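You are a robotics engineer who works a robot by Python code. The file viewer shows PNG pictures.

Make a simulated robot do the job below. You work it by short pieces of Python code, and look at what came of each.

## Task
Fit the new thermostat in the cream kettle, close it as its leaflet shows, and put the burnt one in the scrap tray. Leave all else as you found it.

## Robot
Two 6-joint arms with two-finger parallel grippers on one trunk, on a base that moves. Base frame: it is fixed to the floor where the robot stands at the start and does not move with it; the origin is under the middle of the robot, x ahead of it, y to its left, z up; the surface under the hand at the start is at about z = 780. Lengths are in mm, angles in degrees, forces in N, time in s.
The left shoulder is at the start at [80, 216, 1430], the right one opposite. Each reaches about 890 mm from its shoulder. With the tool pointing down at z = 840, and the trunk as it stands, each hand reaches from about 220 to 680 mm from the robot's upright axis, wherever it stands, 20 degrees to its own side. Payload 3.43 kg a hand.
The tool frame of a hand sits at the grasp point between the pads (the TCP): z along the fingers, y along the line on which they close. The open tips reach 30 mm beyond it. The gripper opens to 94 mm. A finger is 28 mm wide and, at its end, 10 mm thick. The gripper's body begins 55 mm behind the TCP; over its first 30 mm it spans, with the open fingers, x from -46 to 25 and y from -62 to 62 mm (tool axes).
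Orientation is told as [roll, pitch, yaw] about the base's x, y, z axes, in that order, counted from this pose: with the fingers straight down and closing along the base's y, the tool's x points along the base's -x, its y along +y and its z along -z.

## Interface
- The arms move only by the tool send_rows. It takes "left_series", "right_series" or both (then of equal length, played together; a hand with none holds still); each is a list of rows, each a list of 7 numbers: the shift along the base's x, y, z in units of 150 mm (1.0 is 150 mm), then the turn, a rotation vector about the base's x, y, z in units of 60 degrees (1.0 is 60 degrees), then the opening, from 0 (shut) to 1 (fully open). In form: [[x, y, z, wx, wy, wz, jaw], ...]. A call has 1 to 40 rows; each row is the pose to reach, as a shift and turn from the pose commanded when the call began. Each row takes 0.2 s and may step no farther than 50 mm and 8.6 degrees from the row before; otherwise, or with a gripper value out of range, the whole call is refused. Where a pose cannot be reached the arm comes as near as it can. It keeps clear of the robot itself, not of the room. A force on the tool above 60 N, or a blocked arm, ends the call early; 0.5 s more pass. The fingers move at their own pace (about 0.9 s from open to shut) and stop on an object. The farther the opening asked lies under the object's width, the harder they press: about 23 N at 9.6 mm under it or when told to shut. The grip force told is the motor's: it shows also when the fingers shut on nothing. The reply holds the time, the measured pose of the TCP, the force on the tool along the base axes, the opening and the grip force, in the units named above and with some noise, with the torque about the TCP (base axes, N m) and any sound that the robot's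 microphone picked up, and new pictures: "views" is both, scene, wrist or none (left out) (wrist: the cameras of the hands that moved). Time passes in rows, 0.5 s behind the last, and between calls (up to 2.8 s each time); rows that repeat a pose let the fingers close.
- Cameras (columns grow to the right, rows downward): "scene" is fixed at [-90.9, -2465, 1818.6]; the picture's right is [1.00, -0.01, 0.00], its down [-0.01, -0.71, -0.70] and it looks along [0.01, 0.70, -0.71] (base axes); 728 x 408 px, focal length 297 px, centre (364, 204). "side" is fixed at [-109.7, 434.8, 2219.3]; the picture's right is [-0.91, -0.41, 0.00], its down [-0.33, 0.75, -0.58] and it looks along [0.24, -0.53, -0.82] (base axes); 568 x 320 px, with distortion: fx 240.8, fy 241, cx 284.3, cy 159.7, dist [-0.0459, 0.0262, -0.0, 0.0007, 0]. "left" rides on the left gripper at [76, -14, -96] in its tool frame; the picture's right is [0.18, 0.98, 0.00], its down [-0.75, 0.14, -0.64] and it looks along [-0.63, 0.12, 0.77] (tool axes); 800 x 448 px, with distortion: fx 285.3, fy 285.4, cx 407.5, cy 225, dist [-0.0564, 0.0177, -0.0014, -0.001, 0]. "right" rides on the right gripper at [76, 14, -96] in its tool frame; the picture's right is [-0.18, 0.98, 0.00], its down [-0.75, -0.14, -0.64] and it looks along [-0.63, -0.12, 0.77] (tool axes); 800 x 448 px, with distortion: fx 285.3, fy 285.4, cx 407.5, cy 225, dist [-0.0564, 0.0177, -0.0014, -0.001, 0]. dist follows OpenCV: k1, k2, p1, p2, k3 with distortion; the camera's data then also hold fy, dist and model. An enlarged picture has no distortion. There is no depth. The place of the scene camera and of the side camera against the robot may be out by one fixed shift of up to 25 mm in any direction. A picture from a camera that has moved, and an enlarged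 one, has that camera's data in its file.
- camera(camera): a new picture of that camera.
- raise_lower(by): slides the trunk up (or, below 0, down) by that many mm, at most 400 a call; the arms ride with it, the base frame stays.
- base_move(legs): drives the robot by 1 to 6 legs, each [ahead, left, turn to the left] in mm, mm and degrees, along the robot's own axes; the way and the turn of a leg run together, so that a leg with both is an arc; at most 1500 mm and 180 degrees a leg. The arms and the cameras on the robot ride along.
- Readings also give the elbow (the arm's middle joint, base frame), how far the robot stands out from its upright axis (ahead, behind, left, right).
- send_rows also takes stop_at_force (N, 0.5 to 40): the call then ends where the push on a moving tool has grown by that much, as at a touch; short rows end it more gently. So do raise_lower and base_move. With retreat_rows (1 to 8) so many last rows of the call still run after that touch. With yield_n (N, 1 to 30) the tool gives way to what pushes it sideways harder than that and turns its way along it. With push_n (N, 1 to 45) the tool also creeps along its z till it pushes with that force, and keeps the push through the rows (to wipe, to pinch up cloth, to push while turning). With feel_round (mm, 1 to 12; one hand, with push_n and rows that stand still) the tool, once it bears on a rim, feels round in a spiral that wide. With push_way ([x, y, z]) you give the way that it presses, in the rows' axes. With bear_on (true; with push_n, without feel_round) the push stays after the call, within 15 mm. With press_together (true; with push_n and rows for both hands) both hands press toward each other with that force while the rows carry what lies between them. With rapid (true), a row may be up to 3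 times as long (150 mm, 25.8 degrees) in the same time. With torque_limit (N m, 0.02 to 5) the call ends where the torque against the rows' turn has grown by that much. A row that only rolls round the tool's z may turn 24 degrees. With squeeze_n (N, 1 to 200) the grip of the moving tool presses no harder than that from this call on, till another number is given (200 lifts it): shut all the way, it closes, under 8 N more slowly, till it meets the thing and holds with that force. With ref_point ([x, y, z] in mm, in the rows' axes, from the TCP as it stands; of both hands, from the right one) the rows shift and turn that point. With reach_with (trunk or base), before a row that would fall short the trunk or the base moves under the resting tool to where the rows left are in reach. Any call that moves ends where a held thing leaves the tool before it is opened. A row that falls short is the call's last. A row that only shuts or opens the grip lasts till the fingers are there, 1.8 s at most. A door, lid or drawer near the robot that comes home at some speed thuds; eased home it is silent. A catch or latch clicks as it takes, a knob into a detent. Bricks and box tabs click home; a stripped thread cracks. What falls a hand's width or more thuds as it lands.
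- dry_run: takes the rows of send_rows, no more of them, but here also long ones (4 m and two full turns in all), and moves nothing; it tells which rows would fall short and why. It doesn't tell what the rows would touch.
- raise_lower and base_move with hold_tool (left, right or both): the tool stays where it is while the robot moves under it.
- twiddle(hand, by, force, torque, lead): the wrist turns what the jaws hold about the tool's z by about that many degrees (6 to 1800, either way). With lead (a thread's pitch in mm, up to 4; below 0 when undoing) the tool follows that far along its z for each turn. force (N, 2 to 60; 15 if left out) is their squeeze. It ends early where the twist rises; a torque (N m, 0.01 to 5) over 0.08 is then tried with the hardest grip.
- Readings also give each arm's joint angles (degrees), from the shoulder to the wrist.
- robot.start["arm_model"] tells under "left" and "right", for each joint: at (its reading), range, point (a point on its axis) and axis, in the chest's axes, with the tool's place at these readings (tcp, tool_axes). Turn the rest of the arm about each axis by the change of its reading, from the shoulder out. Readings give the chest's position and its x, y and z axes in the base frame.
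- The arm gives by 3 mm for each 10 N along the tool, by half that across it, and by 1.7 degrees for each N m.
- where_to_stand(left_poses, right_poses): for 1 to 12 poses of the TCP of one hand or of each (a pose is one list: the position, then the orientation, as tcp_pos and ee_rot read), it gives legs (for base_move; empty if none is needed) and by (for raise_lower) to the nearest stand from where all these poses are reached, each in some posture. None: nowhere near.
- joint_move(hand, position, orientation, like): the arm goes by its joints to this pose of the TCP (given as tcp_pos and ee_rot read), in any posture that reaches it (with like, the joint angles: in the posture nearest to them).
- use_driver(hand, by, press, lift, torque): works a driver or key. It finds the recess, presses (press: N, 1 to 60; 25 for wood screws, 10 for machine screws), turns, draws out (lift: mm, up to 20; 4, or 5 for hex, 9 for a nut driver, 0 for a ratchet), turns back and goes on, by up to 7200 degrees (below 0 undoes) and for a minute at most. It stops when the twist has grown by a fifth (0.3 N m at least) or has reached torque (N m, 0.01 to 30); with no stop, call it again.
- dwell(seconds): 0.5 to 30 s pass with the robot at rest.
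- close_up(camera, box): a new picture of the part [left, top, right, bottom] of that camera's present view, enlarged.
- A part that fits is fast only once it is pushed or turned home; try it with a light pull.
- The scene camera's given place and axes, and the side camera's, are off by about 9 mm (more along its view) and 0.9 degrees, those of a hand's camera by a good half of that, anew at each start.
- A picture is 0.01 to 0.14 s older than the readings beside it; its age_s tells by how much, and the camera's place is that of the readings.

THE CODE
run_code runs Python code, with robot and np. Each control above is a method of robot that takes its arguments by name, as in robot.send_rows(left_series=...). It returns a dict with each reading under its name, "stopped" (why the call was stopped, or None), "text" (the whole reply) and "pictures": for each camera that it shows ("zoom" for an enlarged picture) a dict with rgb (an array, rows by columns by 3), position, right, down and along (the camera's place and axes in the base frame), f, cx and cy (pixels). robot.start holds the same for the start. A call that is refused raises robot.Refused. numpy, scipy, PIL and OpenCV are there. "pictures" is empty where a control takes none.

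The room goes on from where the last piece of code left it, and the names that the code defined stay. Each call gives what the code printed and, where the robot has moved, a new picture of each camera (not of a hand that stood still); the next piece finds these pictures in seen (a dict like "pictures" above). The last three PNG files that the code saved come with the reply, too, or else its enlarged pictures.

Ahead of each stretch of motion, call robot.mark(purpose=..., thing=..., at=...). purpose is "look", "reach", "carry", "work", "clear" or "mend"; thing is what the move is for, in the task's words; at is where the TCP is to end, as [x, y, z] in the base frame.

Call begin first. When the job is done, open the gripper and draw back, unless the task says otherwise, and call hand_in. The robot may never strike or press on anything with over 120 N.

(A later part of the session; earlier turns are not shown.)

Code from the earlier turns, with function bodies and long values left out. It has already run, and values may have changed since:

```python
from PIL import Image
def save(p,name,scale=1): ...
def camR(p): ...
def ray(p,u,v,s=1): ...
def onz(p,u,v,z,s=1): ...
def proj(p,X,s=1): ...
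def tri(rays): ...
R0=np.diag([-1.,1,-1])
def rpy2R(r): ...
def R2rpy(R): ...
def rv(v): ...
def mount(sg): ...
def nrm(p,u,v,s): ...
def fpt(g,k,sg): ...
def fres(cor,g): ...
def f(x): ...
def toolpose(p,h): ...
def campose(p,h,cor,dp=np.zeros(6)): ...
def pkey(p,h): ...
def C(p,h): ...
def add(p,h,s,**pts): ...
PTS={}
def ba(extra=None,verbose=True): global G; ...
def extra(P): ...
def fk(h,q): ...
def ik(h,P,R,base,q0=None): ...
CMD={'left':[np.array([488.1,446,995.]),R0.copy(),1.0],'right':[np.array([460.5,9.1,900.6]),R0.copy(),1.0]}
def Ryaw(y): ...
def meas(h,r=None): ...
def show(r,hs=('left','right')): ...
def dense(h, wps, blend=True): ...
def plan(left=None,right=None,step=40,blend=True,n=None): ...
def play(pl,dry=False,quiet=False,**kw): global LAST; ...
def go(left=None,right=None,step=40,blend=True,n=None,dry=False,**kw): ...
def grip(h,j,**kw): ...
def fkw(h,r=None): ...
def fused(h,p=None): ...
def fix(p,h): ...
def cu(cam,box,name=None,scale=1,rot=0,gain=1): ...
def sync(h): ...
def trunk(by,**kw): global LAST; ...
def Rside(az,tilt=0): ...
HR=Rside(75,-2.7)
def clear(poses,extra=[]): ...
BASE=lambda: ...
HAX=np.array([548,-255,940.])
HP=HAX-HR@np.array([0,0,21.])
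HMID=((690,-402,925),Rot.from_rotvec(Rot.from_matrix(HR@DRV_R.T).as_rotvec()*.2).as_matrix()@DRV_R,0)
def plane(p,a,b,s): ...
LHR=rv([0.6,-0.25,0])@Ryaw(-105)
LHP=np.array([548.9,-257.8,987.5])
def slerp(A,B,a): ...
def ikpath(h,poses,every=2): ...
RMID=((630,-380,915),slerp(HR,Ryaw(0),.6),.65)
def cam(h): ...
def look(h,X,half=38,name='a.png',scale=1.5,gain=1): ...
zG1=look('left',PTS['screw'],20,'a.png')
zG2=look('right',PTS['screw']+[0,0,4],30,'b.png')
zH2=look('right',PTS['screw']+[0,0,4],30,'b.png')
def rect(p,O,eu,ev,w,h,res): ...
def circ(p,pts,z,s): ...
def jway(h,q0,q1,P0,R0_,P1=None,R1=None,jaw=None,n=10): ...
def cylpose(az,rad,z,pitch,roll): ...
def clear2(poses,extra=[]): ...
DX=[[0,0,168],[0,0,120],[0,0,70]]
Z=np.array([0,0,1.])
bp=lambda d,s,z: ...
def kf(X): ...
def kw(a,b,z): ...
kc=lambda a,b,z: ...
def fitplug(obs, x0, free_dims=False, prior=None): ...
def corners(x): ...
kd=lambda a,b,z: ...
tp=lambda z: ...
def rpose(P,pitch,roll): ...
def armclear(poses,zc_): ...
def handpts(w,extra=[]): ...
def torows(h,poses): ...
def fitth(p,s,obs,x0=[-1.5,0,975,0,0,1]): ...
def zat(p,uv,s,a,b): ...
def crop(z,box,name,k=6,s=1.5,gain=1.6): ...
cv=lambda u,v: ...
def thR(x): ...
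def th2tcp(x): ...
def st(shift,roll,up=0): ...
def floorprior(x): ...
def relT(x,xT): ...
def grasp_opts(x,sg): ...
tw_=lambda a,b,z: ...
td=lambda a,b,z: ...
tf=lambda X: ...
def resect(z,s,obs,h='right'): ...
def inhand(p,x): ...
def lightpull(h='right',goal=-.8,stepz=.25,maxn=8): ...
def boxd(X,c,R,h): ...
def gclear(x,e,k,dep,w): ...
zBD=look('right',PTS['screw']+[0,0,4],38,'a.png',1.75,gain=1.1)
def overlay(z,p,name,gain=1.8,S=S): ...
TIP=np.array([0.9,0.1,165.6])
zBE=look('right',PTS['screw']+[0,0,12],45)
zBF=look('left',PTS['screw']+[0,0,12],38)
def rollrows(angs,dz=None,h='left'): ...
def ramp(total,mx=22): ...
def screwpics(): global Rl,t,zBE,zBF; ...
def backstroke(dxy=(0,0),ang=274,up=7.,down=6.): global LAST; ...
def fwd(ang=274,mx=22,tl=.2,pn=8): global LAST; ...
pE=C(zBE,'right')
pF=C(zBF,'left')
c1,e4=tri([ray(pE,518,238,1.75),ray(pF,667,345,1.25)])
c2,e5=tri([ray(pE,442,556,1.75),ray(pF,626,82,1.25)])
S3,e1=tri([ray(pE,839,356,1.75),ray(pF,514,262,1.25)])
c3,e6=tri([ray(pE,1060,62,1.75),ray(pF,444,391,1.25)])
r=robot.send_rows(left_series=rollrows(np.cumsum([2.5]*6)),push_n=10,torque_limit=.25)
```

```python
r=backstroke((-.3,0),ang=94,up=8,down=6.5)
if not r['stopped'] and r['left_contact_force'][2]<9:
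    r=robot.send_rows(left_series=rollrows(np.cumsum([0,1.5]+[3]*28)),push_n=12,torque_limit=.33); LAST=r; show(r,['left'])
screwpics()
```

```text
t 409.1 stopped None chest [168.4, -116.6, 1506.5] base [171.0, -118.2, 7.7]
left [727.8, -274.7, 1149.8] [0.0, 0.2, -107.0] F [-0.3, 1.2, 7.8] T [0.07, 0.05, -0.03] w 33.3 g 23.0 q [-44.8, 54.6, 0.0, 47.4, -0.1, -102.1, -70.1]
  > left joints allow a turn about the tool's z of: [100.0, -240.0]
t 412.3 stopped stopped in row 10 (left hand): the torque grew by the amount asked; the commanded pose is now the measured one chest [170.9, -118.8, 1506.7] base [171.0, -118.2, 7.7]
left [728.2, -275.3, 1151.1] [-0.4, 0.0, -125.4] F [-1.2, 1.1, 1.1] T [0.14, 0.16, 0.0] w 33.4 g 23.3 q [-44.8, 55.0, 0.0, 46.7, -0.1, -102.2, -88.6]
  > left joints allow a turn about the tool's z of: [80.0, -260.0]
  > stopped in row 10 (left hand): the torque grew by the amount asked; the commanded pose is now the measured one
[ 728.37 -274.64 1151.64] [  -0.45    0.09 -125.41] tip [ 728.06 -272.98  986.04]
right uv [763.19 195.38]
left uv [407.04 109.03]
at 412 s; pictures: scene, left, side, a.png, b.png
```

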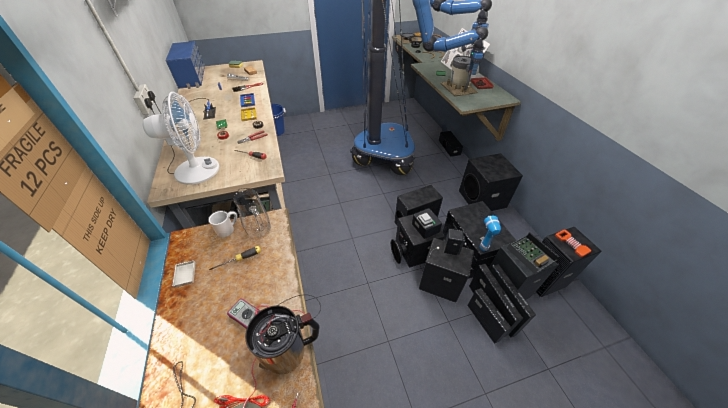

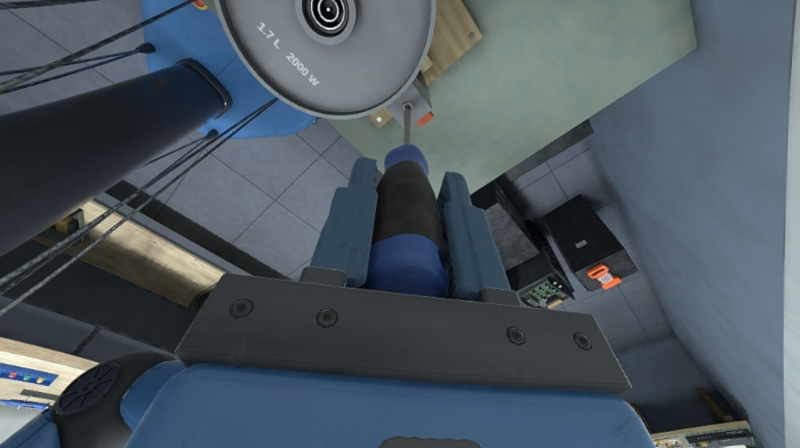

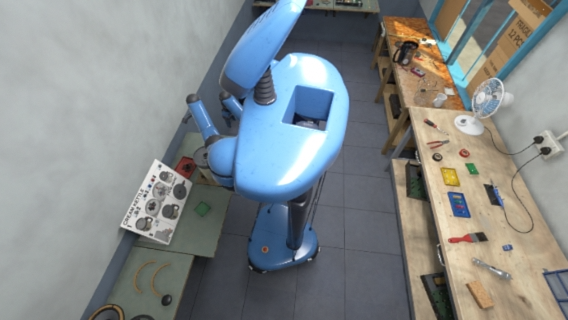

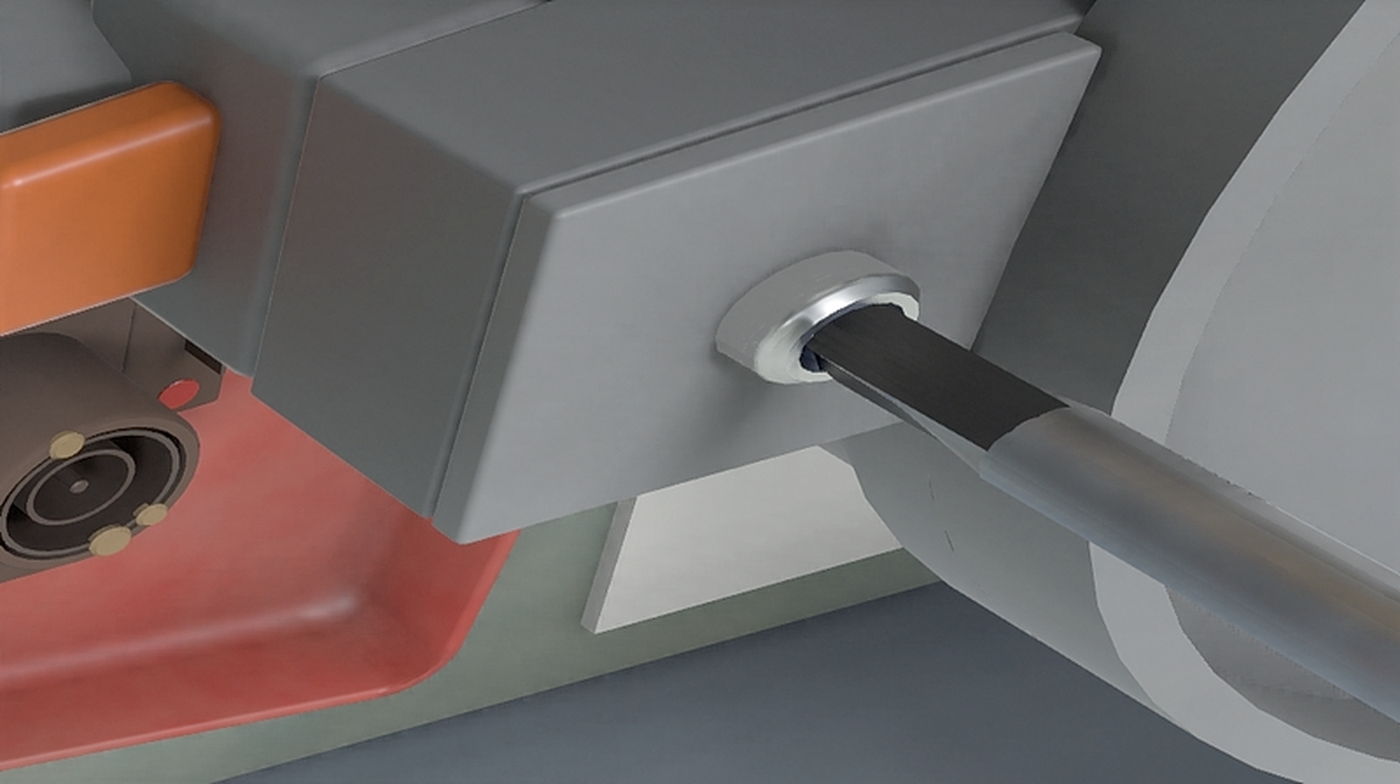

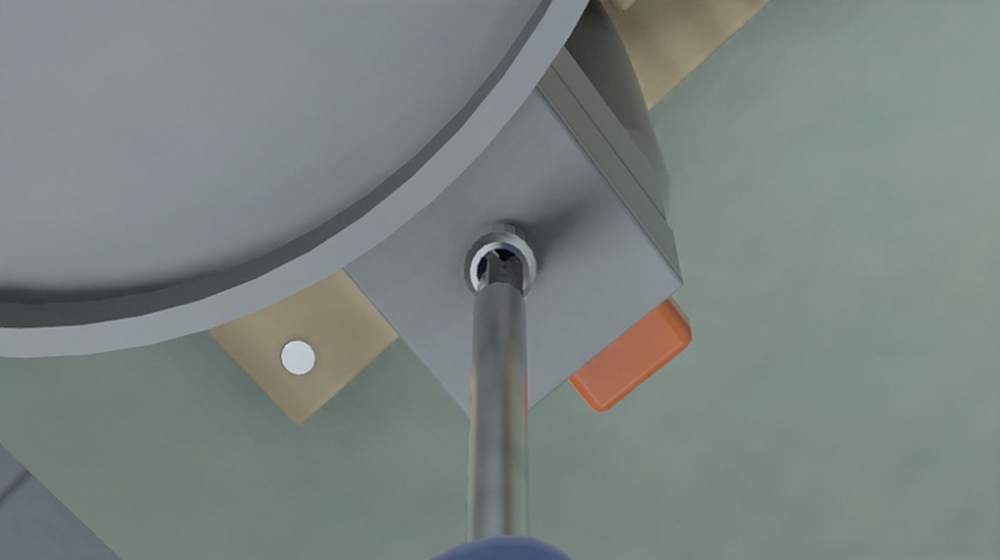

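```python
pE=C(zBE,'right')
c1=onz(pE,556,215,985,1.75); c2=onz(pE,462,545,985,1.75); c3=onz(pE,1101,47,985,1.75)
print(c1,c2,c3,np.degrees(np.arctan2(*(c2-c1)[1::-1])),np.degrees(np.arctan2(*(c3-c1)[1::-1]))-90)
pD=C(zBD,'right'); d1=onz(pD,388,244,985,1.75); d2=onz(pD,300,622,985,1.75); d3=onz(pD,1033,28,985,1.75)
print(d1,d2,d3,np.degrees(np.arctan2(*(d2-d1)[1::-1])),np.degrees(np.arctan2(*(d3-d1)[1::-1]))-90)
for k,v in list(globals().items()):
    if isinstance(v,dict) and 'rgb' in v and 'position' in v and 'dist' not in v:
        try:
            uv=proj(v,PTS['screw']); H,W_=np.asarray(v['rgb']).shape[:2]
            if 0<uv[0]<W_ and 0<uv[1]<H: print(k,np.round(v['position']),round(v['f']),np.round(uv),round(v['f']/np.linalg.norm(PTS['screw']-v['position']),1))
        except Exception as e: pass
```

```text
[ 717.48 -293.34  985.  ] [ 748.28 -284.91  985.  ] [ 709.94 -264.51  985.  ] 15.312522134938426 14.657267933343093
[ 718.84 -294.    985.  ] [ 749.09 -284.53  985.  ] [ 710.01 -265.75  985.  ] 17.36827324690989 17.35936579567145
z2 [-110.  435. 2219.] 632 [291.  53.] 0.4
z3 [  -91. -2465.  1819.] 1212 [379. 208.] 0.5
zk_side [-110.  435. 2219.] 1436 [312.  59.] 0.9
zk_sc [  -91. -2465.  1819.] 2020 [390. 108.] 0.8
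zs_lug [  -91. -2465.  1819.] 4753 [425. 203.] 1.9
zsd_w [-110.  435. 2219.] 387 [289.  33.] 0.2
SC [  -84. -2476.  1825.] 2020 [368.  99.] 0.8
z [ 679. -333. 1255.] 601 [406.  18.] 2.2
Rr [ 605. -464. 1128.] 2025 [388. 198.] 7.6
pD [ 604. -463. 1130.] 1600 [439. 205.] 6.0
zE1 [  -91. -2465.  1819.] 2020 [573. 176.] 0.8
zE3 [ 555. -174. 1174.] 1619 [470. 209.] 6.0
zE6 [ 555. -174. 1174.] 641 [439. 353.] 2.4
L [ 739. -355. 1263.] 3111 [405. 225.] 10.9
zF1 [ 555. -181. 1084.] 1737 [794. 185.] 8.0
pF [ 807. -270. 1251.] 1642 [401. 210.] 6.0
zG1 [ 734. -196. 1260.] 3111 [410. 197.] 11.0
zG2 [ 602. -458. 1139.] 2025 [174. 144.] 7.5
zH2 [ 603. -458. 1138.] 2025 [196. 140.] 7.5
zH1 [ 742. -350. 1259.] 3111 [407. 190.] 11.1
zH3 [ 603. -458. 1138.] 4294 [29. 71.] 16.0
R3 [ 605. -464. 1128.] 4294 [440. 192.] 16.1
zI2 [ 603. -458. 1138.] 2025 [194. 141.] 7.5
zI1 [ 739. -351. 1262.] 3111 [408. 185.] 11.0
zJ2 [ 603. -458. 1138.] 2025 [197. 146.] 7.5
zJ1 [ 656. -259. 1254.] 3105 [411. 188.] 11.3
zJ3 [ 656. -259. 1254.] 802 [ 87. 295.] 2.9
zK2 [ 603. -458. 1138.] 1520 [346. 142.] 5.7
zK1 [ 656. -259. 1274.] 573 [399.  20.] 2.0
J [ 651. -258. 1255.] 802 [ 87. 306.] 2.9
zL1 [ 623. -192. 1156.] 492 [141. 210.] 2.3
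Lc [ 627. -197. 1146.] 492 [142. 218.] 2.4
zM1 [ 624. -193. 1113.] 688 [217. 185.] 3.8
zM2 [ 625. -194. 1148.] 688 [282.  99.] 3.4
zM3 [  -91. -2465.  1819.] 3030 [454. 214.] 1.2
zN [-110.  435. 2219.] 1438 [312.  59.] 0.9
zO1 [ 585. -198. 1141.] 539 [138. 396.] 2.4
zO3 [  -91. -2465.  1819.] 4753 [545. 259.] 1.9
O1 [ 589. -203. 1131.] 539 [138. 410.] 2.6
M1 [ 627. -198. 1102.] 688 [213. 205.] 4.1
SN [-113.  435. 2210.] 1438 [303.  55.] 0.9
zQ3 [  -91. -2465.  1819.] 4753 [545. 259.] 1.9
S0 [  -88. -2479.  1837.] 4753 [492. 241.] 1.9
S1 [  -88. -2479.  1837.] 4753 [492. 241.] 1.9
zS4 [ 670. -155. 1093.] 535 [ 47. 390.] 3.2
zT1 [ 626. -194. 1124.] 657 [ 28. 349.] 3.5
T1 [ 629. -199. 1114.] 657 [ 25. 367.] 3.7
zU2 [ 624. -195. 1123.] 657 [ 30. 360.] 3.5
zV0 [-110.  435. 2219.] 1438 [312.  59.] 0.9
zV1 [  -91. -2465.  1819.] 4753 [545. 259.] 1.9
zX2 [  -91. -2465.  1819.] 4753 [545. 259.] 1.9
U2 [ 627. -199. 1113.] 657 [ 27. 376.] 3.7
zY2 [ 696. -127. 1119.] 440 [415. 405.] 2.2
zY3 [  -91. -2465.  1819.] 4753 [545. 259.] 1.9
Y2 [ 692. -130. 1109.] 440 [427. 422.] 2.3
zZ3 [  -91. -2465.  1819.] 4753 [545. 259.] 1.9
zZ9 [  -91. -2465.  1819.] 4753 [545. 259.] 1.9
zAG [ 591. -171. 1110.] 742 [118. 443.] 3.5
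zAS [ 657. -178. 1148.] 413 [154. 193.] 2.1
pAS [ 660. -183. 1138.] 413 [151. 196.] 2.2
zAZ [ 627. -193. 1130.] 718 [263. 199.] 3.8
pZ [ 630. -197. 1120.] 718 [255. 216.] 4.0
pR [ 627. -198. 1103.] 688 [214. 202.] 4.1
pS [ 660. -182. 1138.] 413 [149. 195.] 2.2
zBB [ 626. -191. 1114.] 718 [227. 249.] 4.0
zBC [ 625. -191. 1113.] 718 [226. 253.] 4.0
zBD [ 602. -458. 1140.] 1600 [289. 162.] 5.9
zBE [ 602. -457. 1140.] 1353 [363. 153.] 5.0
zBF [ 762. -205. 1248.] 1639 [402. 187.] 6.1
pE [ 604. -463. 1130.] 1353 [489. 189.] 5.1
zBG [ 602. -458. 1140.] 1600 [292.   8.] 5.9
at 412 s; pictures: none, as the robot has not moved
```

```python
def sv(z,name,gain=1.4):
    a=np.asarray(z['rgb']).astype(float); Image.fromarray((255*(a/255)**(1/gain)).astype(np.uint8)).resize((1400,784),Image.LANCZOS).save(name)
sv(zH2,'a.png')
zBH=look('right',PTS['screw']+[0,0,4],30,'b.png',1.75,gain=1.4)
```

```text
right uv [756.38 191.66]
at 412 s; pictures: a.png, b.png
```

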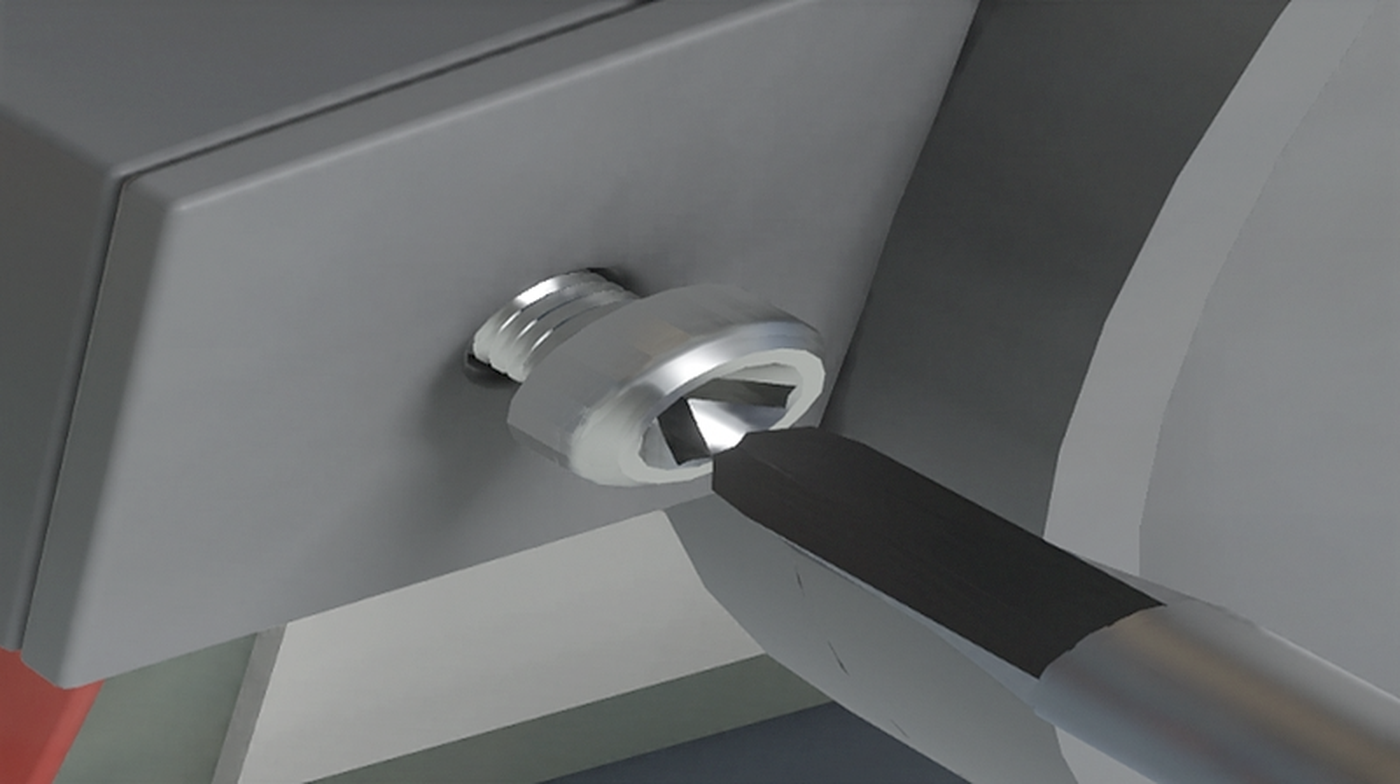

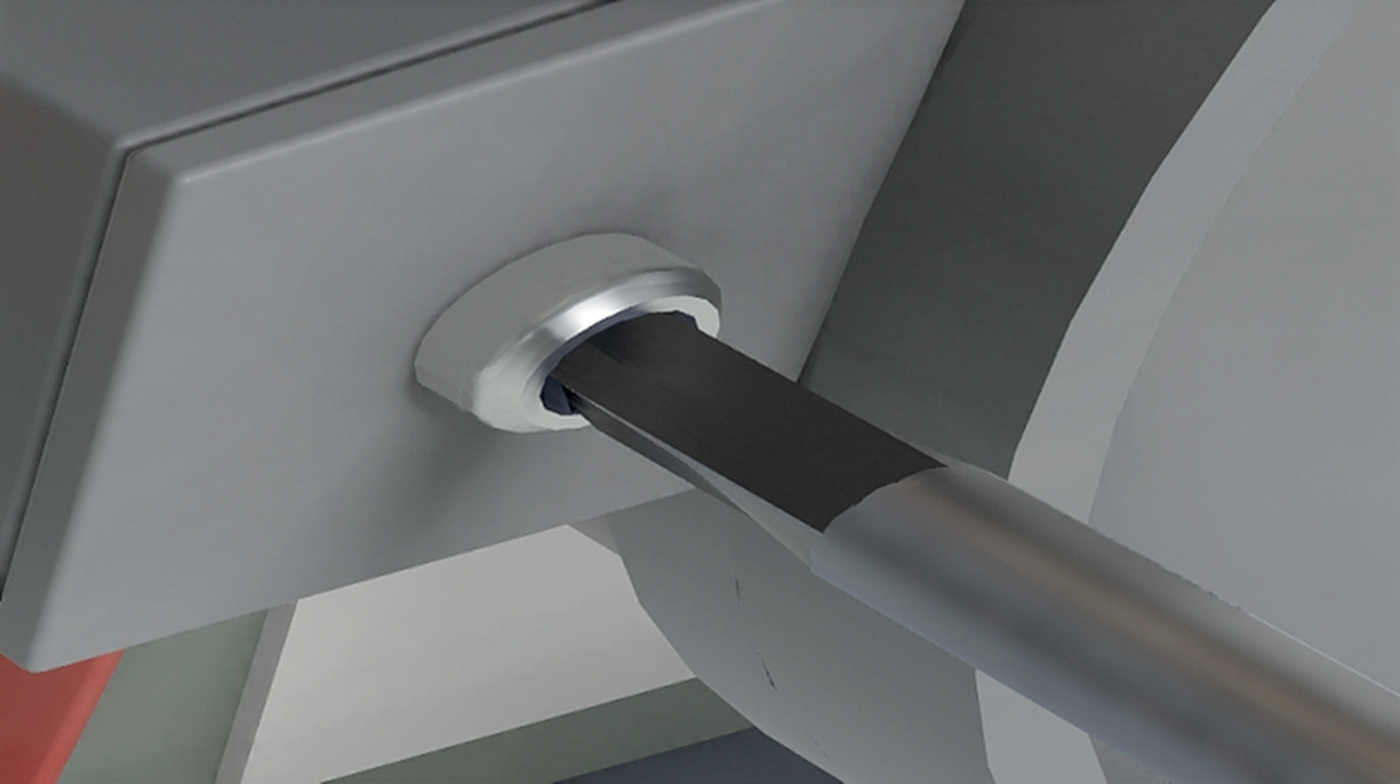

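```python
sv(zG2,'a.png'); sv(zG1,'b.png',1.2); zBI=look('left',PTS['screw'],20,'c.png',1.75,gain=1.2)
```

```text
left uv [407.12 106.11]
at 412 s; pictures: a.png, b.png, c.png
```

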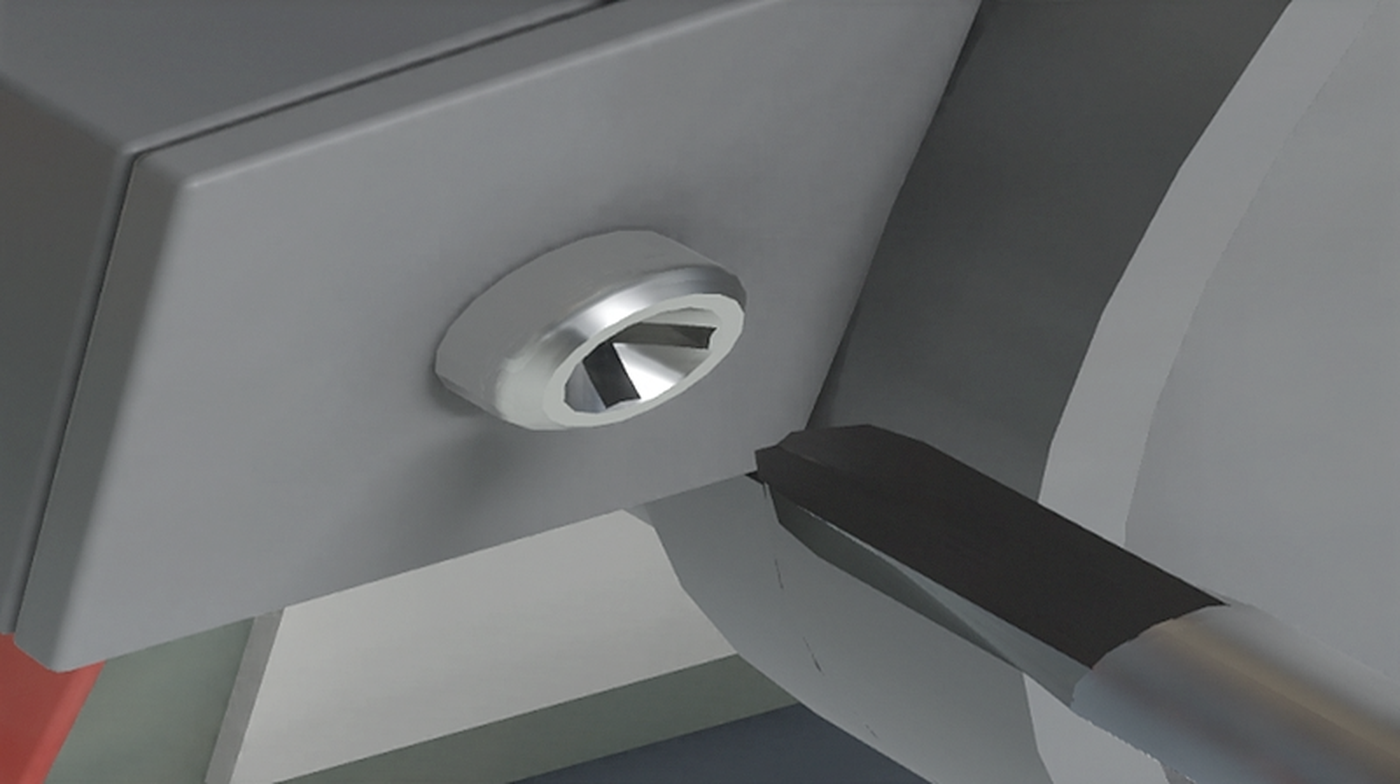

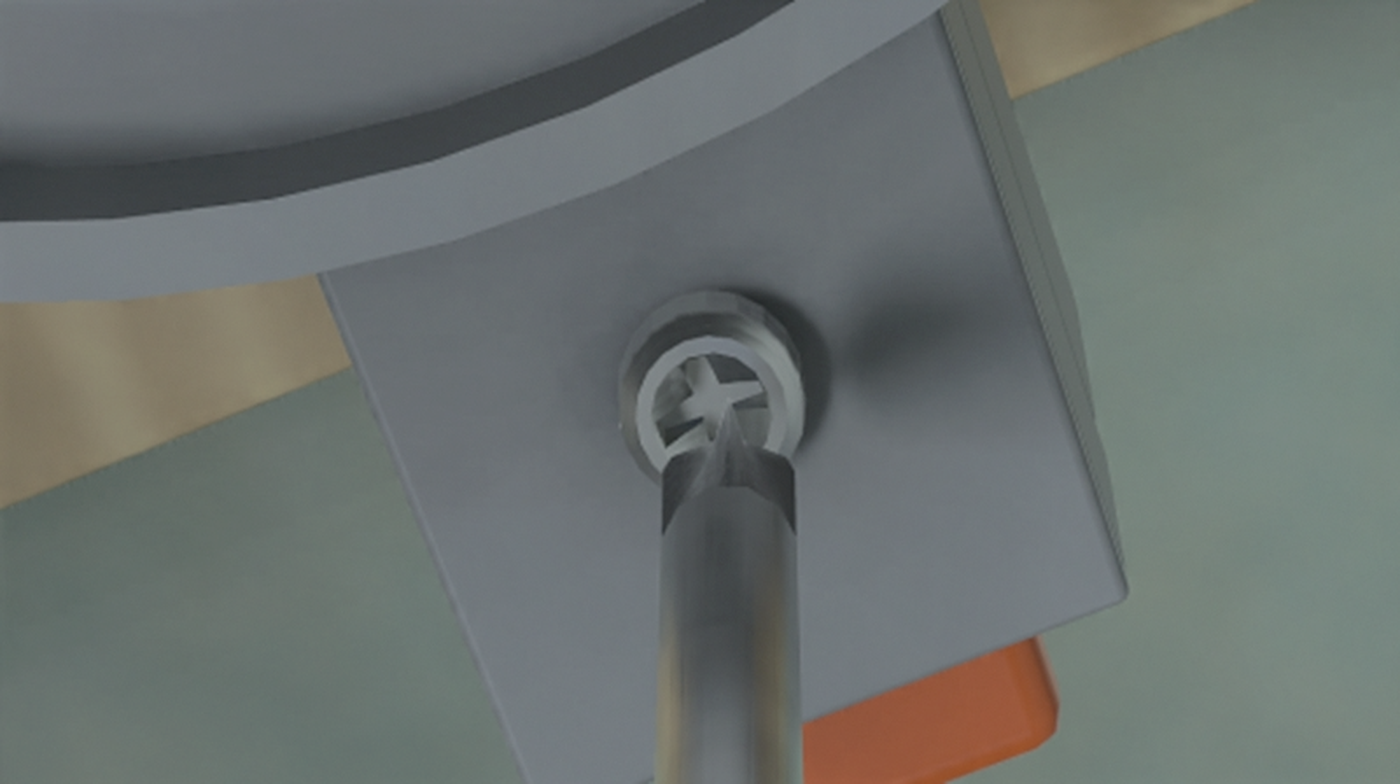

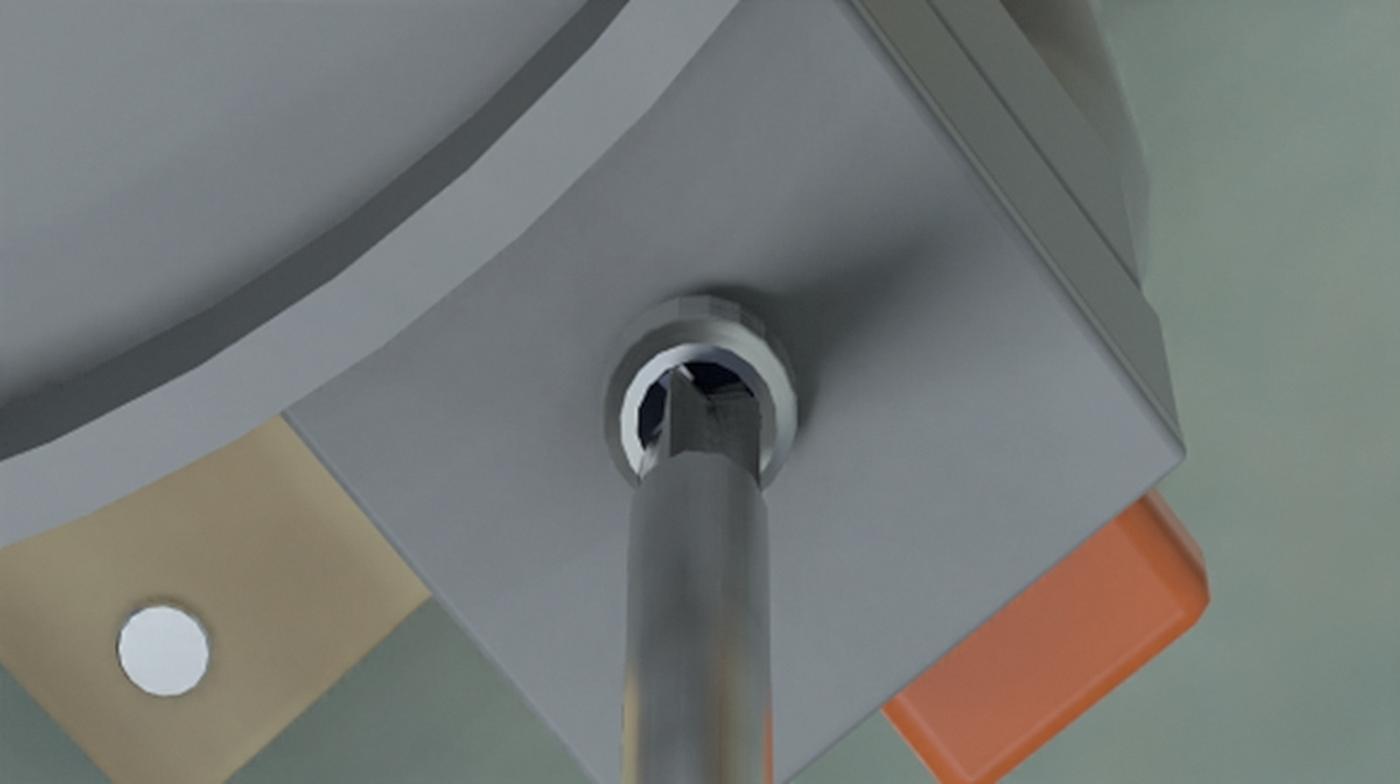

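```python
print(RMID,HMID)
sync('left'); P,R,j=CMD['left']
WL=[(P+Z*26,R,0),(np.array([645,-294,1176.]),slerp(R,LHR,.5),0),(np.array([590,-278,1090.]),slerp(R,LHR,.8),0),(LHP,LHR,0)]
plL=plan(left=WL,step=40)
for q in plL['left']: print(q[0],'tip',q[0]+q[1]@TIP,clear([q],DX))
play(plL,dry=True);
print(HR, CMD['right'])
```

```text
((630, -380, 915), array([[-0.77,  0.6 , -0.22],
       [ 0.39,  0.71,  0.59],
       [ 0.51,  0.36, -0.78]]), 0.65) ((690, -402, 925), array([[-0.95,  0.28, -0.17],
       [ 0.22,  0.93,  0.29],
       [ 0.24,  0.24, -0.94]]), 0)
sync left [ 728.37 -274.64 1151.64] [  -0.45    0.09 -125.41] | meas [ 728.2 -275.3 1151.1] fk [ 728.07 -275.1  1152.42]
[ 728.36 -274.64 1164.73] tip [ 728.05 -272.99  999.14] [ 12.19   6.74 217.74]
[ 707.4  -279.51 1177.05] tip [ 707.28 -277.76 1011.45] [ 20.23  19.45 230.05]
[ 669.14 -288.39 1176.47] tip [ 669.35 -286.47 1010.88] [ 31.21  44.21 229.47]
[ 635.19 -290.92 1159.98] tip [ 635.67 -288.81  994.39] [ 44.3   73.82 212.99]
[ 613.97 -284.97 1127.48] tip [ 614.61 -282.75  961.89] [ 52.14  94.9  180.48]
[ 593.67 -278.78 1094.42] tip [ 594.45 -276.45  928.84] [ 62.05 115.27 147.43]
[ 577.66 -271.94 1059.24] tip [ 578.55 -269.52  893.65] [ 57.85 112.17 112.25]
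[ 563.28 -264.87 1023.37] tip [ 564.25 -262.37  857.79] [ 52.63 120.8   76.38]
[ 553.69 -260.16  999.46] tip [ 554.72 -257.61  833.88] [ 55.88 122.79  52.47]
[ 548.9 -257.8  987.5] tip [ 549.95 -255.22  821.92] [ 58.46 121.87  40.51]
10 rows; every row is in reach
[[ 0.01  0.97  0.26]
 [ 0.05 -0.26  0.96]
 [ 1.    0.   -0.05]] [array([ 678., -470., 1043.]), array([[-1.,  0.,  0.],
       [ 0.,  1.,  0.],
       [ 0.,  0., -1.]]), np.float64(0.6)]
at 412 s; pictures: scene, side
```

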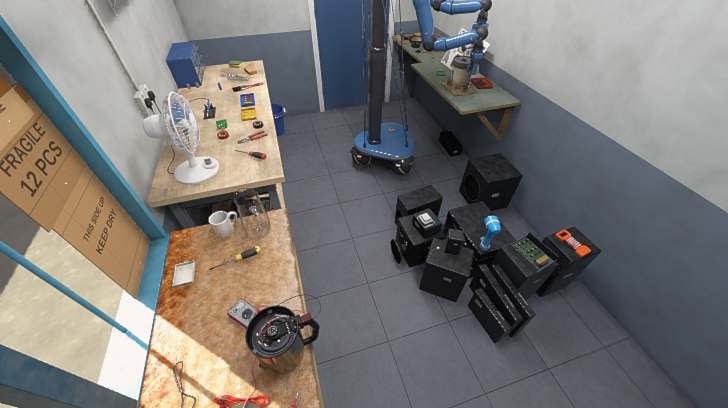

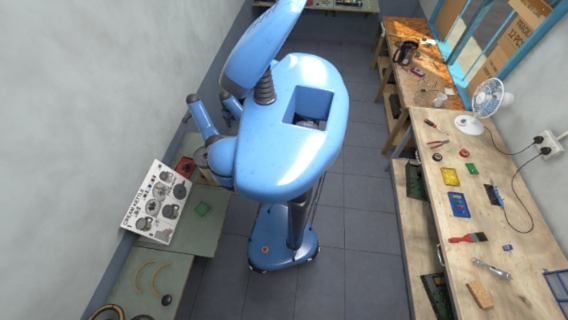

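```python
from scipy.spatial import ConvexHull
from scipy.spatial.distance import cdist
def densepts(w,extra=[]):
    B=[]
    def box(x0,x1,y0,y1,z0,z1):
        g=lambda a,b:np.linspace(a,b,max(2,int((b-a)/9)+1))
        X=np.array(np.meshgrid(g(x0,x1),g(y0,y1),g(z0,z1))).reshape(3,-1).T
        m=(np.isclose(X[:,0],x0)|np.isclose(X[:,0],x1)|np.isclose(X[:,1],y0)|np.isclose(X[:,1],y1)|np.isclose(X[:,2],z0)|np.isclose(X[:,2],z1)); B.append(X[m])
    box(-14,14,w/2,w/2+15,-55,30); box(-14,14,-w/2-15,-w/2,-55,30); box(-46,25,-62,62,-130,-55); box(25,100,-32,32,-120,-80); box(-72,-46,-25,25,-140,-90); box(-50,50,-50,50,-300,-130)
    return np.concatenate(B+([np.array(extra,float)] if len(extra) else []))
DD=[[rr_*np.cos(a),rr_*np.sin(a),z] for z in range(-40,167,8) for rr_ in [17 if z<75 else 4] for a in np.radians(np.arange(0,360,45))]
CMD['left'][0]=P+Z*9
plL=[(P+Z*3,R,0),(P+Z*9,R,0)]+plan(left=[(P+Z*27,R,0)]+WL[1:],step=34)['left']; CMD['left'][0]=P
PRE=HP-45*HR[:,2]
plR=plan(right=[(np.array([625,-410,965.]),RMID[1],.62),(PRE,HR,.62)],step=42)['right']
n=max(len(plL),len(plR)+2); plL2=plL+[plL[-1]]*(n-len(plL)); plR2=[tuple(CMD['right'])]*(n-len(plR))+plR
A=densepts(33,DD); B=densepts(58)
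for a,b in zip(plL2,plR2): print(a[0],b[0],R2rpy(b[1]),clear([a],DX),clear([b]),cdist(A@a[1].T+a[0],B@b[1].T+b[0]).min().round())
pl={'left':plL2,'right':plR2}
print(robot.dry_run(**{h+'_series':torows(h,p) for h,p in pl.items()})['text'])
print(ikpath('right',plR2))
```

```text
[ 728.37 -274.64 1154.64] [ 678. -470. 1043.] [ 0.  0. -0.] [ 11.88   0.   207.64] [168.12 126.91 234.  ] 71.0
[ 728.37 -274.64 1160.64] [ 678. -470. 1043.] [ 0.  0. -0.] [ 11.88   2.64 213.64] [168.12 126.91 234.  ] 72.0
[ 728.07 -274.71 1170.87] [ 675.55 -467.22 1039.39] [ 1.43  1.13 -1.5 ] [ 14.82  12.88 223.88] [164.74 123.97 229.18] 75.0
[ 709.66 -278.98 1177.58] [ 670.64 -461.67 1032.17] [ 4.2   3.49 -4.41] [ 20.37  19.69 230.59] [158.24 118.48 219.65] 76.0
[ 679.66 -285.95 1177.1 ] [ 663.28 -453.33 1021.33] [ 8.14  7.28 -8.58] [ 27.12  35.44 230.1 ] [149.23 111.28 205.7 ] 75.0
[ 650.08 -291.42 1172.07] [ 655.92 -445.   1010.5 ] [ 11.83  11.34 -12.53] [ 38.88  60.71 225.07] [140.17 105.43 192.2 ] 76.0
[ 628.77 -289.28 1150.63] [ 648.56 -436.67  999.67] [ 15.29  15.63 -16.26] [ 46.46  80.14 203.64] [131.5  100.52 179.19] 82.0
[ 612.37 -284.51 1124.97] [ 641.19 -428.33  988.83] [ 18.54  20.13 -19.8 ] [ 52.85  96.5  177.98] [123.49  96.44 166.71] 84.0
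[ 596.28 -279.68 1099.13] [ 633.83 -420.    978.  ] [ 21.57  24.8  -23.18] [ 60.7  112.7  152.13] [116.13  93.22 154.79] 83.0
[ 582.81 -274.43 1071.92] [ 626.38 -411.66  967.79] [ 24.43  29.63 -26.42] [ 64.97 112.26 124.92] [109.48  90.93 144.07] 76.0
[ 571.47 -268.89 1043.79] [ 618.03 -403.24  963.38] [ 27.1   34.6  -29.54] [ 52.46 114.31  96.8 ] [103.87  90.23 139.77] 65.0
[ 560.19 -263.35 1015.65] [ 609.32 -394.78  961.35] [ 29.6   39.67 -32.57] [ 54.33 122.95  68.66] [ 99.16  90.8  138.46] 58.0
[ 552.66 -259.65  996.88] [ 600.61 -386.32  959.32] [ 31.93  44.85 -35.54] [ 56.28 122.47  49.89] [ 95.2   92.35 137.72] 61.0
[ 548.9 -257.8  987.5] [ 591.9  -377.87  957.3 ] [ 34.08  50.11 -38.49] [ 58.46 121.87  40.51] [ 91.98  94.82 137.55] 64.0
[ 548.9 -257.8  987.5] [ 583.19 -369.41  955.27] [ 36.04  55.43 -41.47] [ 58.46 121.87  40.51] [ 89.51  98.16 137.91] 56.0
[ 548.9 -257.8  987.5] [ 574.48 -360.96  953.24] [ 37.74  60.81 -44.57] [ 58.46 121.87  40.51] [ 87.77 102.3  138.63] 48.0
[ 548.9 -257.8  987.5] [ 565.78 -352.5   951.22] [ 39.07  66.24 -47.91] [ 58.46 121.87  40.51] [ 86.74 107.18 128.13] 41.0
[ 548.9 -257.8  987.5] [ 557.07 -344.05  949.19] [ 39.77  71.68 -51.8 ] [ 58.46 121.87  40.51] [ 86.43 112.75 118.55] 34.0
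[ 548.9 -257.8  987.5] [ 548.36 -335.59  947.16] [ 39.1   77.14 -56.99] [ 58.46 121.87  40.51] [ 86.81 118.96 110.01] 27.0
[ 548.9 -257.8  987.5] [ 539.65 -327.14  945.14] [ 34.17  82.53 -66.39] [ 58.46 121.87  40.51] [ 87.9  125.78 102.61] 22.0
[ 548.9 -257.8  987.5] [ 533.84 -321.5   943.78] [ 20.48  85.92 -83.04] [ 58.46 121.87  40.51] [ 89.   130.64  98.35] 20.0
[ 548.9 -257.8  987.5] [ 530.94 -318.68  943.11] [  -0.    87.3 -105. ] [ 58.46 121.87  40.51] [ 89.66 132.73  96.43] 19.0
right hand would fall short: row 5, 6, 7, 8, 9, 10, 11, 12, 13, 14, 15, 16, 17, 18, 19, 20, 21, 22 (row 5: joint 5 at its end (1 is at the shoulder); short by 6.0 mm and 3.0 degrees; another posture of the arm reaches the last pose; with reach_with the robot looks for a place from which the rows are in reach)
[[  28.5   13.     0.    99.2   -0.  -112.2  -20.5    0. ]
 [  28.7   13.2    0.    98.2    1.1 -113.   -18.8    0. ]
 [  30.1   13.6    0.    93.4    6.9 -115.   -10.5    3.7]
 [  32.2   13.5    0.    87.    14.9 -115.    -1.    11.3]
 [  34.6   13.7    0.    79.6   23.1 -115.     7.8   12.5]
 [  37.2   13.4    0.    73.2   31.5 -115.    16.    13.1]
 [  39.9   11.6    0.    69.9   40.4 -115.    24.7   16.5]
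 [  42.7    8.9    0.    67.5   49.1 -115.    33.3   15.6]
 [  45.7    5.7    0.    65.6   57.3 -115.    41.3   11.1]
 [  49.     2.     0.    63.8   64.8 -115.    48.7    4. ]
 [  52.    -1.5    0.    62.6   70.6 -114.2   54.4    0. ]
 [  52.5   -2.4    0.    62.4   71.8 -113.8   55.5    0. ]]
at 412 s; pictures: scene, side
```

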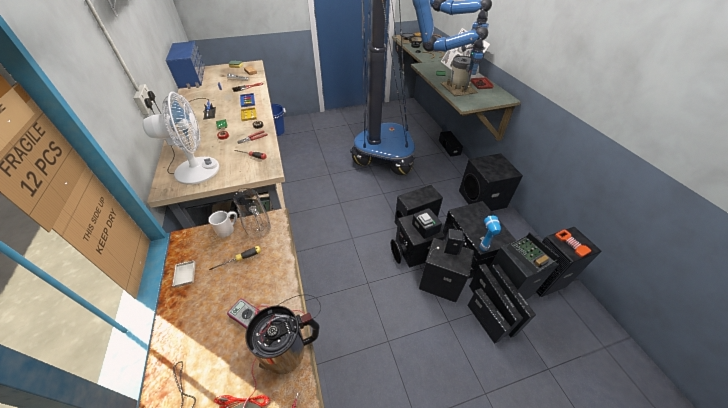

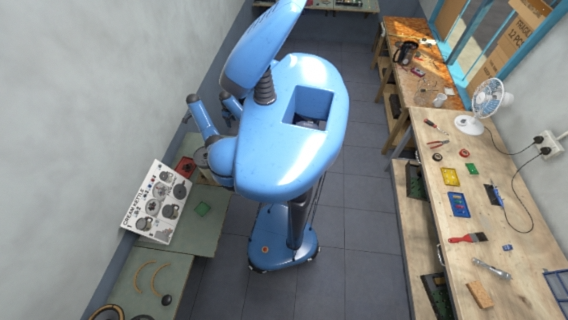

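```python
plR=plan(right=[(np.array([660,-438,985.]),slerp(R0,RMID[1],.3),.6),(np.array(RMID[0],float),RMID[1],.6),(PRE,HR,.6)],step=44)['right']
n=max(len(plL),len(plR)); plL2=plL+[plL[-1]]*(n-len(plL)); plR2=[tuple(CMD['right'])]*(n-len(plR))+plR
for a,b in zip(plL2,plR2): print(a[0],b[0],clear([b]),cdist(A@a[1].T+a[0],B@b[1].T+b[0]).min().round())
pl={'left':plL2,'right':plR2}
print(robot.dry_run(**{h+'_series':torows(h,p) for h,p in pl.items()})['text'])
print(ikpath('right',plR2+[(HP,HR,0)]))
```

```text
[ 728.37 -274.64 1154.64] [ 675.06 -464.77 1033.52] [161.88 121.   223.24] 73.0
[ 728.37 -274.64 1160.64] [ 669.18 -454.31 1014.57] [150.76 111.28 201.87] 77.0
[ 728.07 -274.71 1170.87] [ 660.67 -439.07  987.88] [135.49  98.77 171.95] 87.0
[ 709.66 -278.98 1177.58] [ 653.95 -426.3   970.88] [122.56  90.28 152.25] 91.0
[ 679.66 -285.95 1177.1 ] [ 647.65 -414.12  956.18] [110.19  82.58 135.41] 85.0
[ 650.08 -291.42 1172.07] [ 641.34 -401.93  941.47] [ 98.55  76.15 119.18] 72.0
[ 628.77 -289.28 1150.63] [ 635.04 -389.75  926.76] [ 87.66  71.12 103.59] 75.0
[ 612.37 -284.51 1124.97] [ 627.84 -379.19  916.66] [79.39 69.25 93.25] 65.0
[ 596.28 -279.68 1099.13] [ 618.35 -372.79  918.31] [76.68 72.73 95.32] 54.0
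[ 582.81 -274.43 1071.92] [ 608.63 -366.77  921.06] [75.24 77.39 99.14] 57.0
[ 571.47 -268.89 1043.79] [ 598.92 -360.76  923.82] [ 74.58  82.72 103.59] 60.0
[ 560.19 -263.35 1015.65] [ 589.21 -354.75  926.57] [ 74.7   88.64 108.64] 52.0
[ 552.66 -259.65  996.88] [ 579.5  -348.74  929.33] [ 75.55  95.1  114.25] 45.0
[ 548.9 -257.8  987.5] [ 569.79 -342.73  932.09] [ 77.13 102.03 110.91] 36.0
[ 548.9 -257.8  987.5] [ 560.07 -336.72  934.84] [ 79.39 109.41 105.46] 29.0
[ 548.9 -257.8  987.5] [ 550.36 -330.7   937.6 ] [ 82.34 117.22 101.15] 24.0
[ 548.9 -257.8  987.5] [ 540.65 -324.69  940.35] [ 85.93 125.44  98.11] 20.0
[ 548.9 -257.8  987.5] [ 534.17 -320.68  942.19] [ 88.69 131.14  96.83] 19.0
[ 548.9 -257.8  987.5] [ 530.94 -318.68  943.11] [ 90.17 133.62  96.43] 19.0
every row is in reach
[[  28.5   12.8    0.    97.7    1.1 -112.1  -18.5    0. ]
 [  28.7   12.3    0.    89.4    7.3 -110.8   -9.     0. ]
 [  30.    13.2    0.    80.3   15.6 -110.7    0.8    0. ]
 [  31.6   14.2    0.    70.1   24.3 -108.8    8.9    0. ]
 [  34.5   14.1    0.    63.9   33.  -109.6   16.4    0. ]
 [  38.3   12.3    0.    61.9   41.9 -112.1   24.7    0. ]
 [  42.1    9.4    0.    60.7   50.8 -113.7   33.2    0. ]
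 [  46.1    5.5    0.    60.6   59.6 -114.4   42.     0. ]
 [  50.3    0.5    0.    61.5   67.9 -114.2   50.9    0. ]
 [  52.5   -2.4    0.    62.4   71.8 -113.8   55.5    0. ]
 [  43.9   -5.2    0.    64.9   76.7 -106.5   57.3    0. ]]
at 412 s; pictures: scene, side
```

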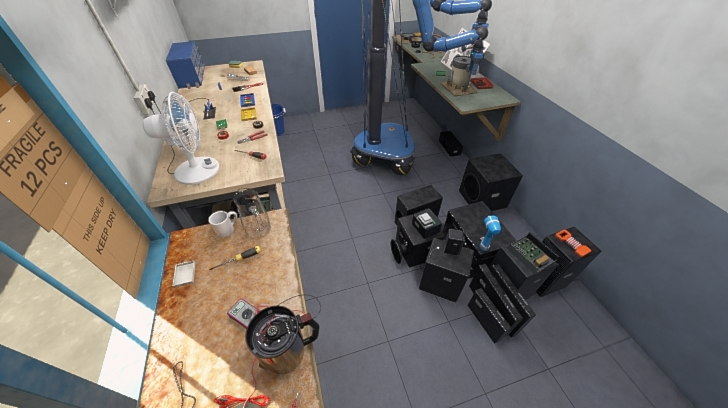

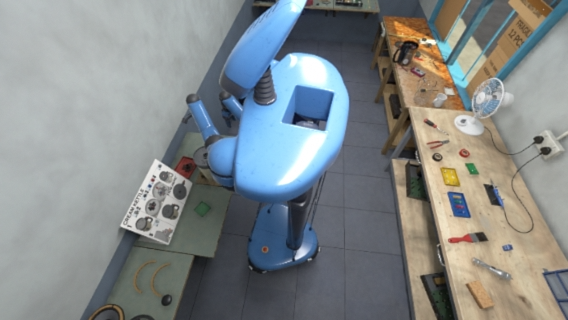

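```python
robot.mark(purpose='carry',thing='screwdriver back to the right hand, to lay it where it was',at=list(map(float,LHP)))
r=play(pl)
for h in('left','right'): t,R_=fused(h); print(h,t,R2rpy(R_))
pBL=cam('left'); pBR=cam('right')
zBJ=look('right',HAX,130,'a.png',1.75,gain=1.3)
```

```text
t 416.3 stopped None chest [170.5, -118.8, 1506.9] base [171.0, -118.2, 7.7]
left [547.6, -258.6, 987.4] [0.8, 0.7, -104.9] F [-0.3, 0.1, -1.9] T [-0.02, -0.04, 0.01] w 33.4 g 23.4 q [-56.3, 22.0, 0.0, 76.2, -1.1, -97.9, -56.6]
right [532.4, -318.4, 943.4] [0.3, 87.3, -104.6] F [0.8, 0.0, -0.5] T [0.01, 0.0, 0.01] w 57.1 g 0.1 q [52.4, -2.5, 0.0, 63.0, 71.8, -113.8, 55.9]
  > left joints allow a turn about the tool's z of: [110.0, -220.0]
  > right joints allow a turn about the tool's z of: [110.0, -220.0]
left [ 548.4  -258.21  988.  ] [   0.84    0.69 -104.83]
right [ 531.63 -319.05  944.21] [  -0.62   87.16 -105.59]
right uv [415.2 157.7]
at 416 s; pictures: scene, right, left, side, a.png
```

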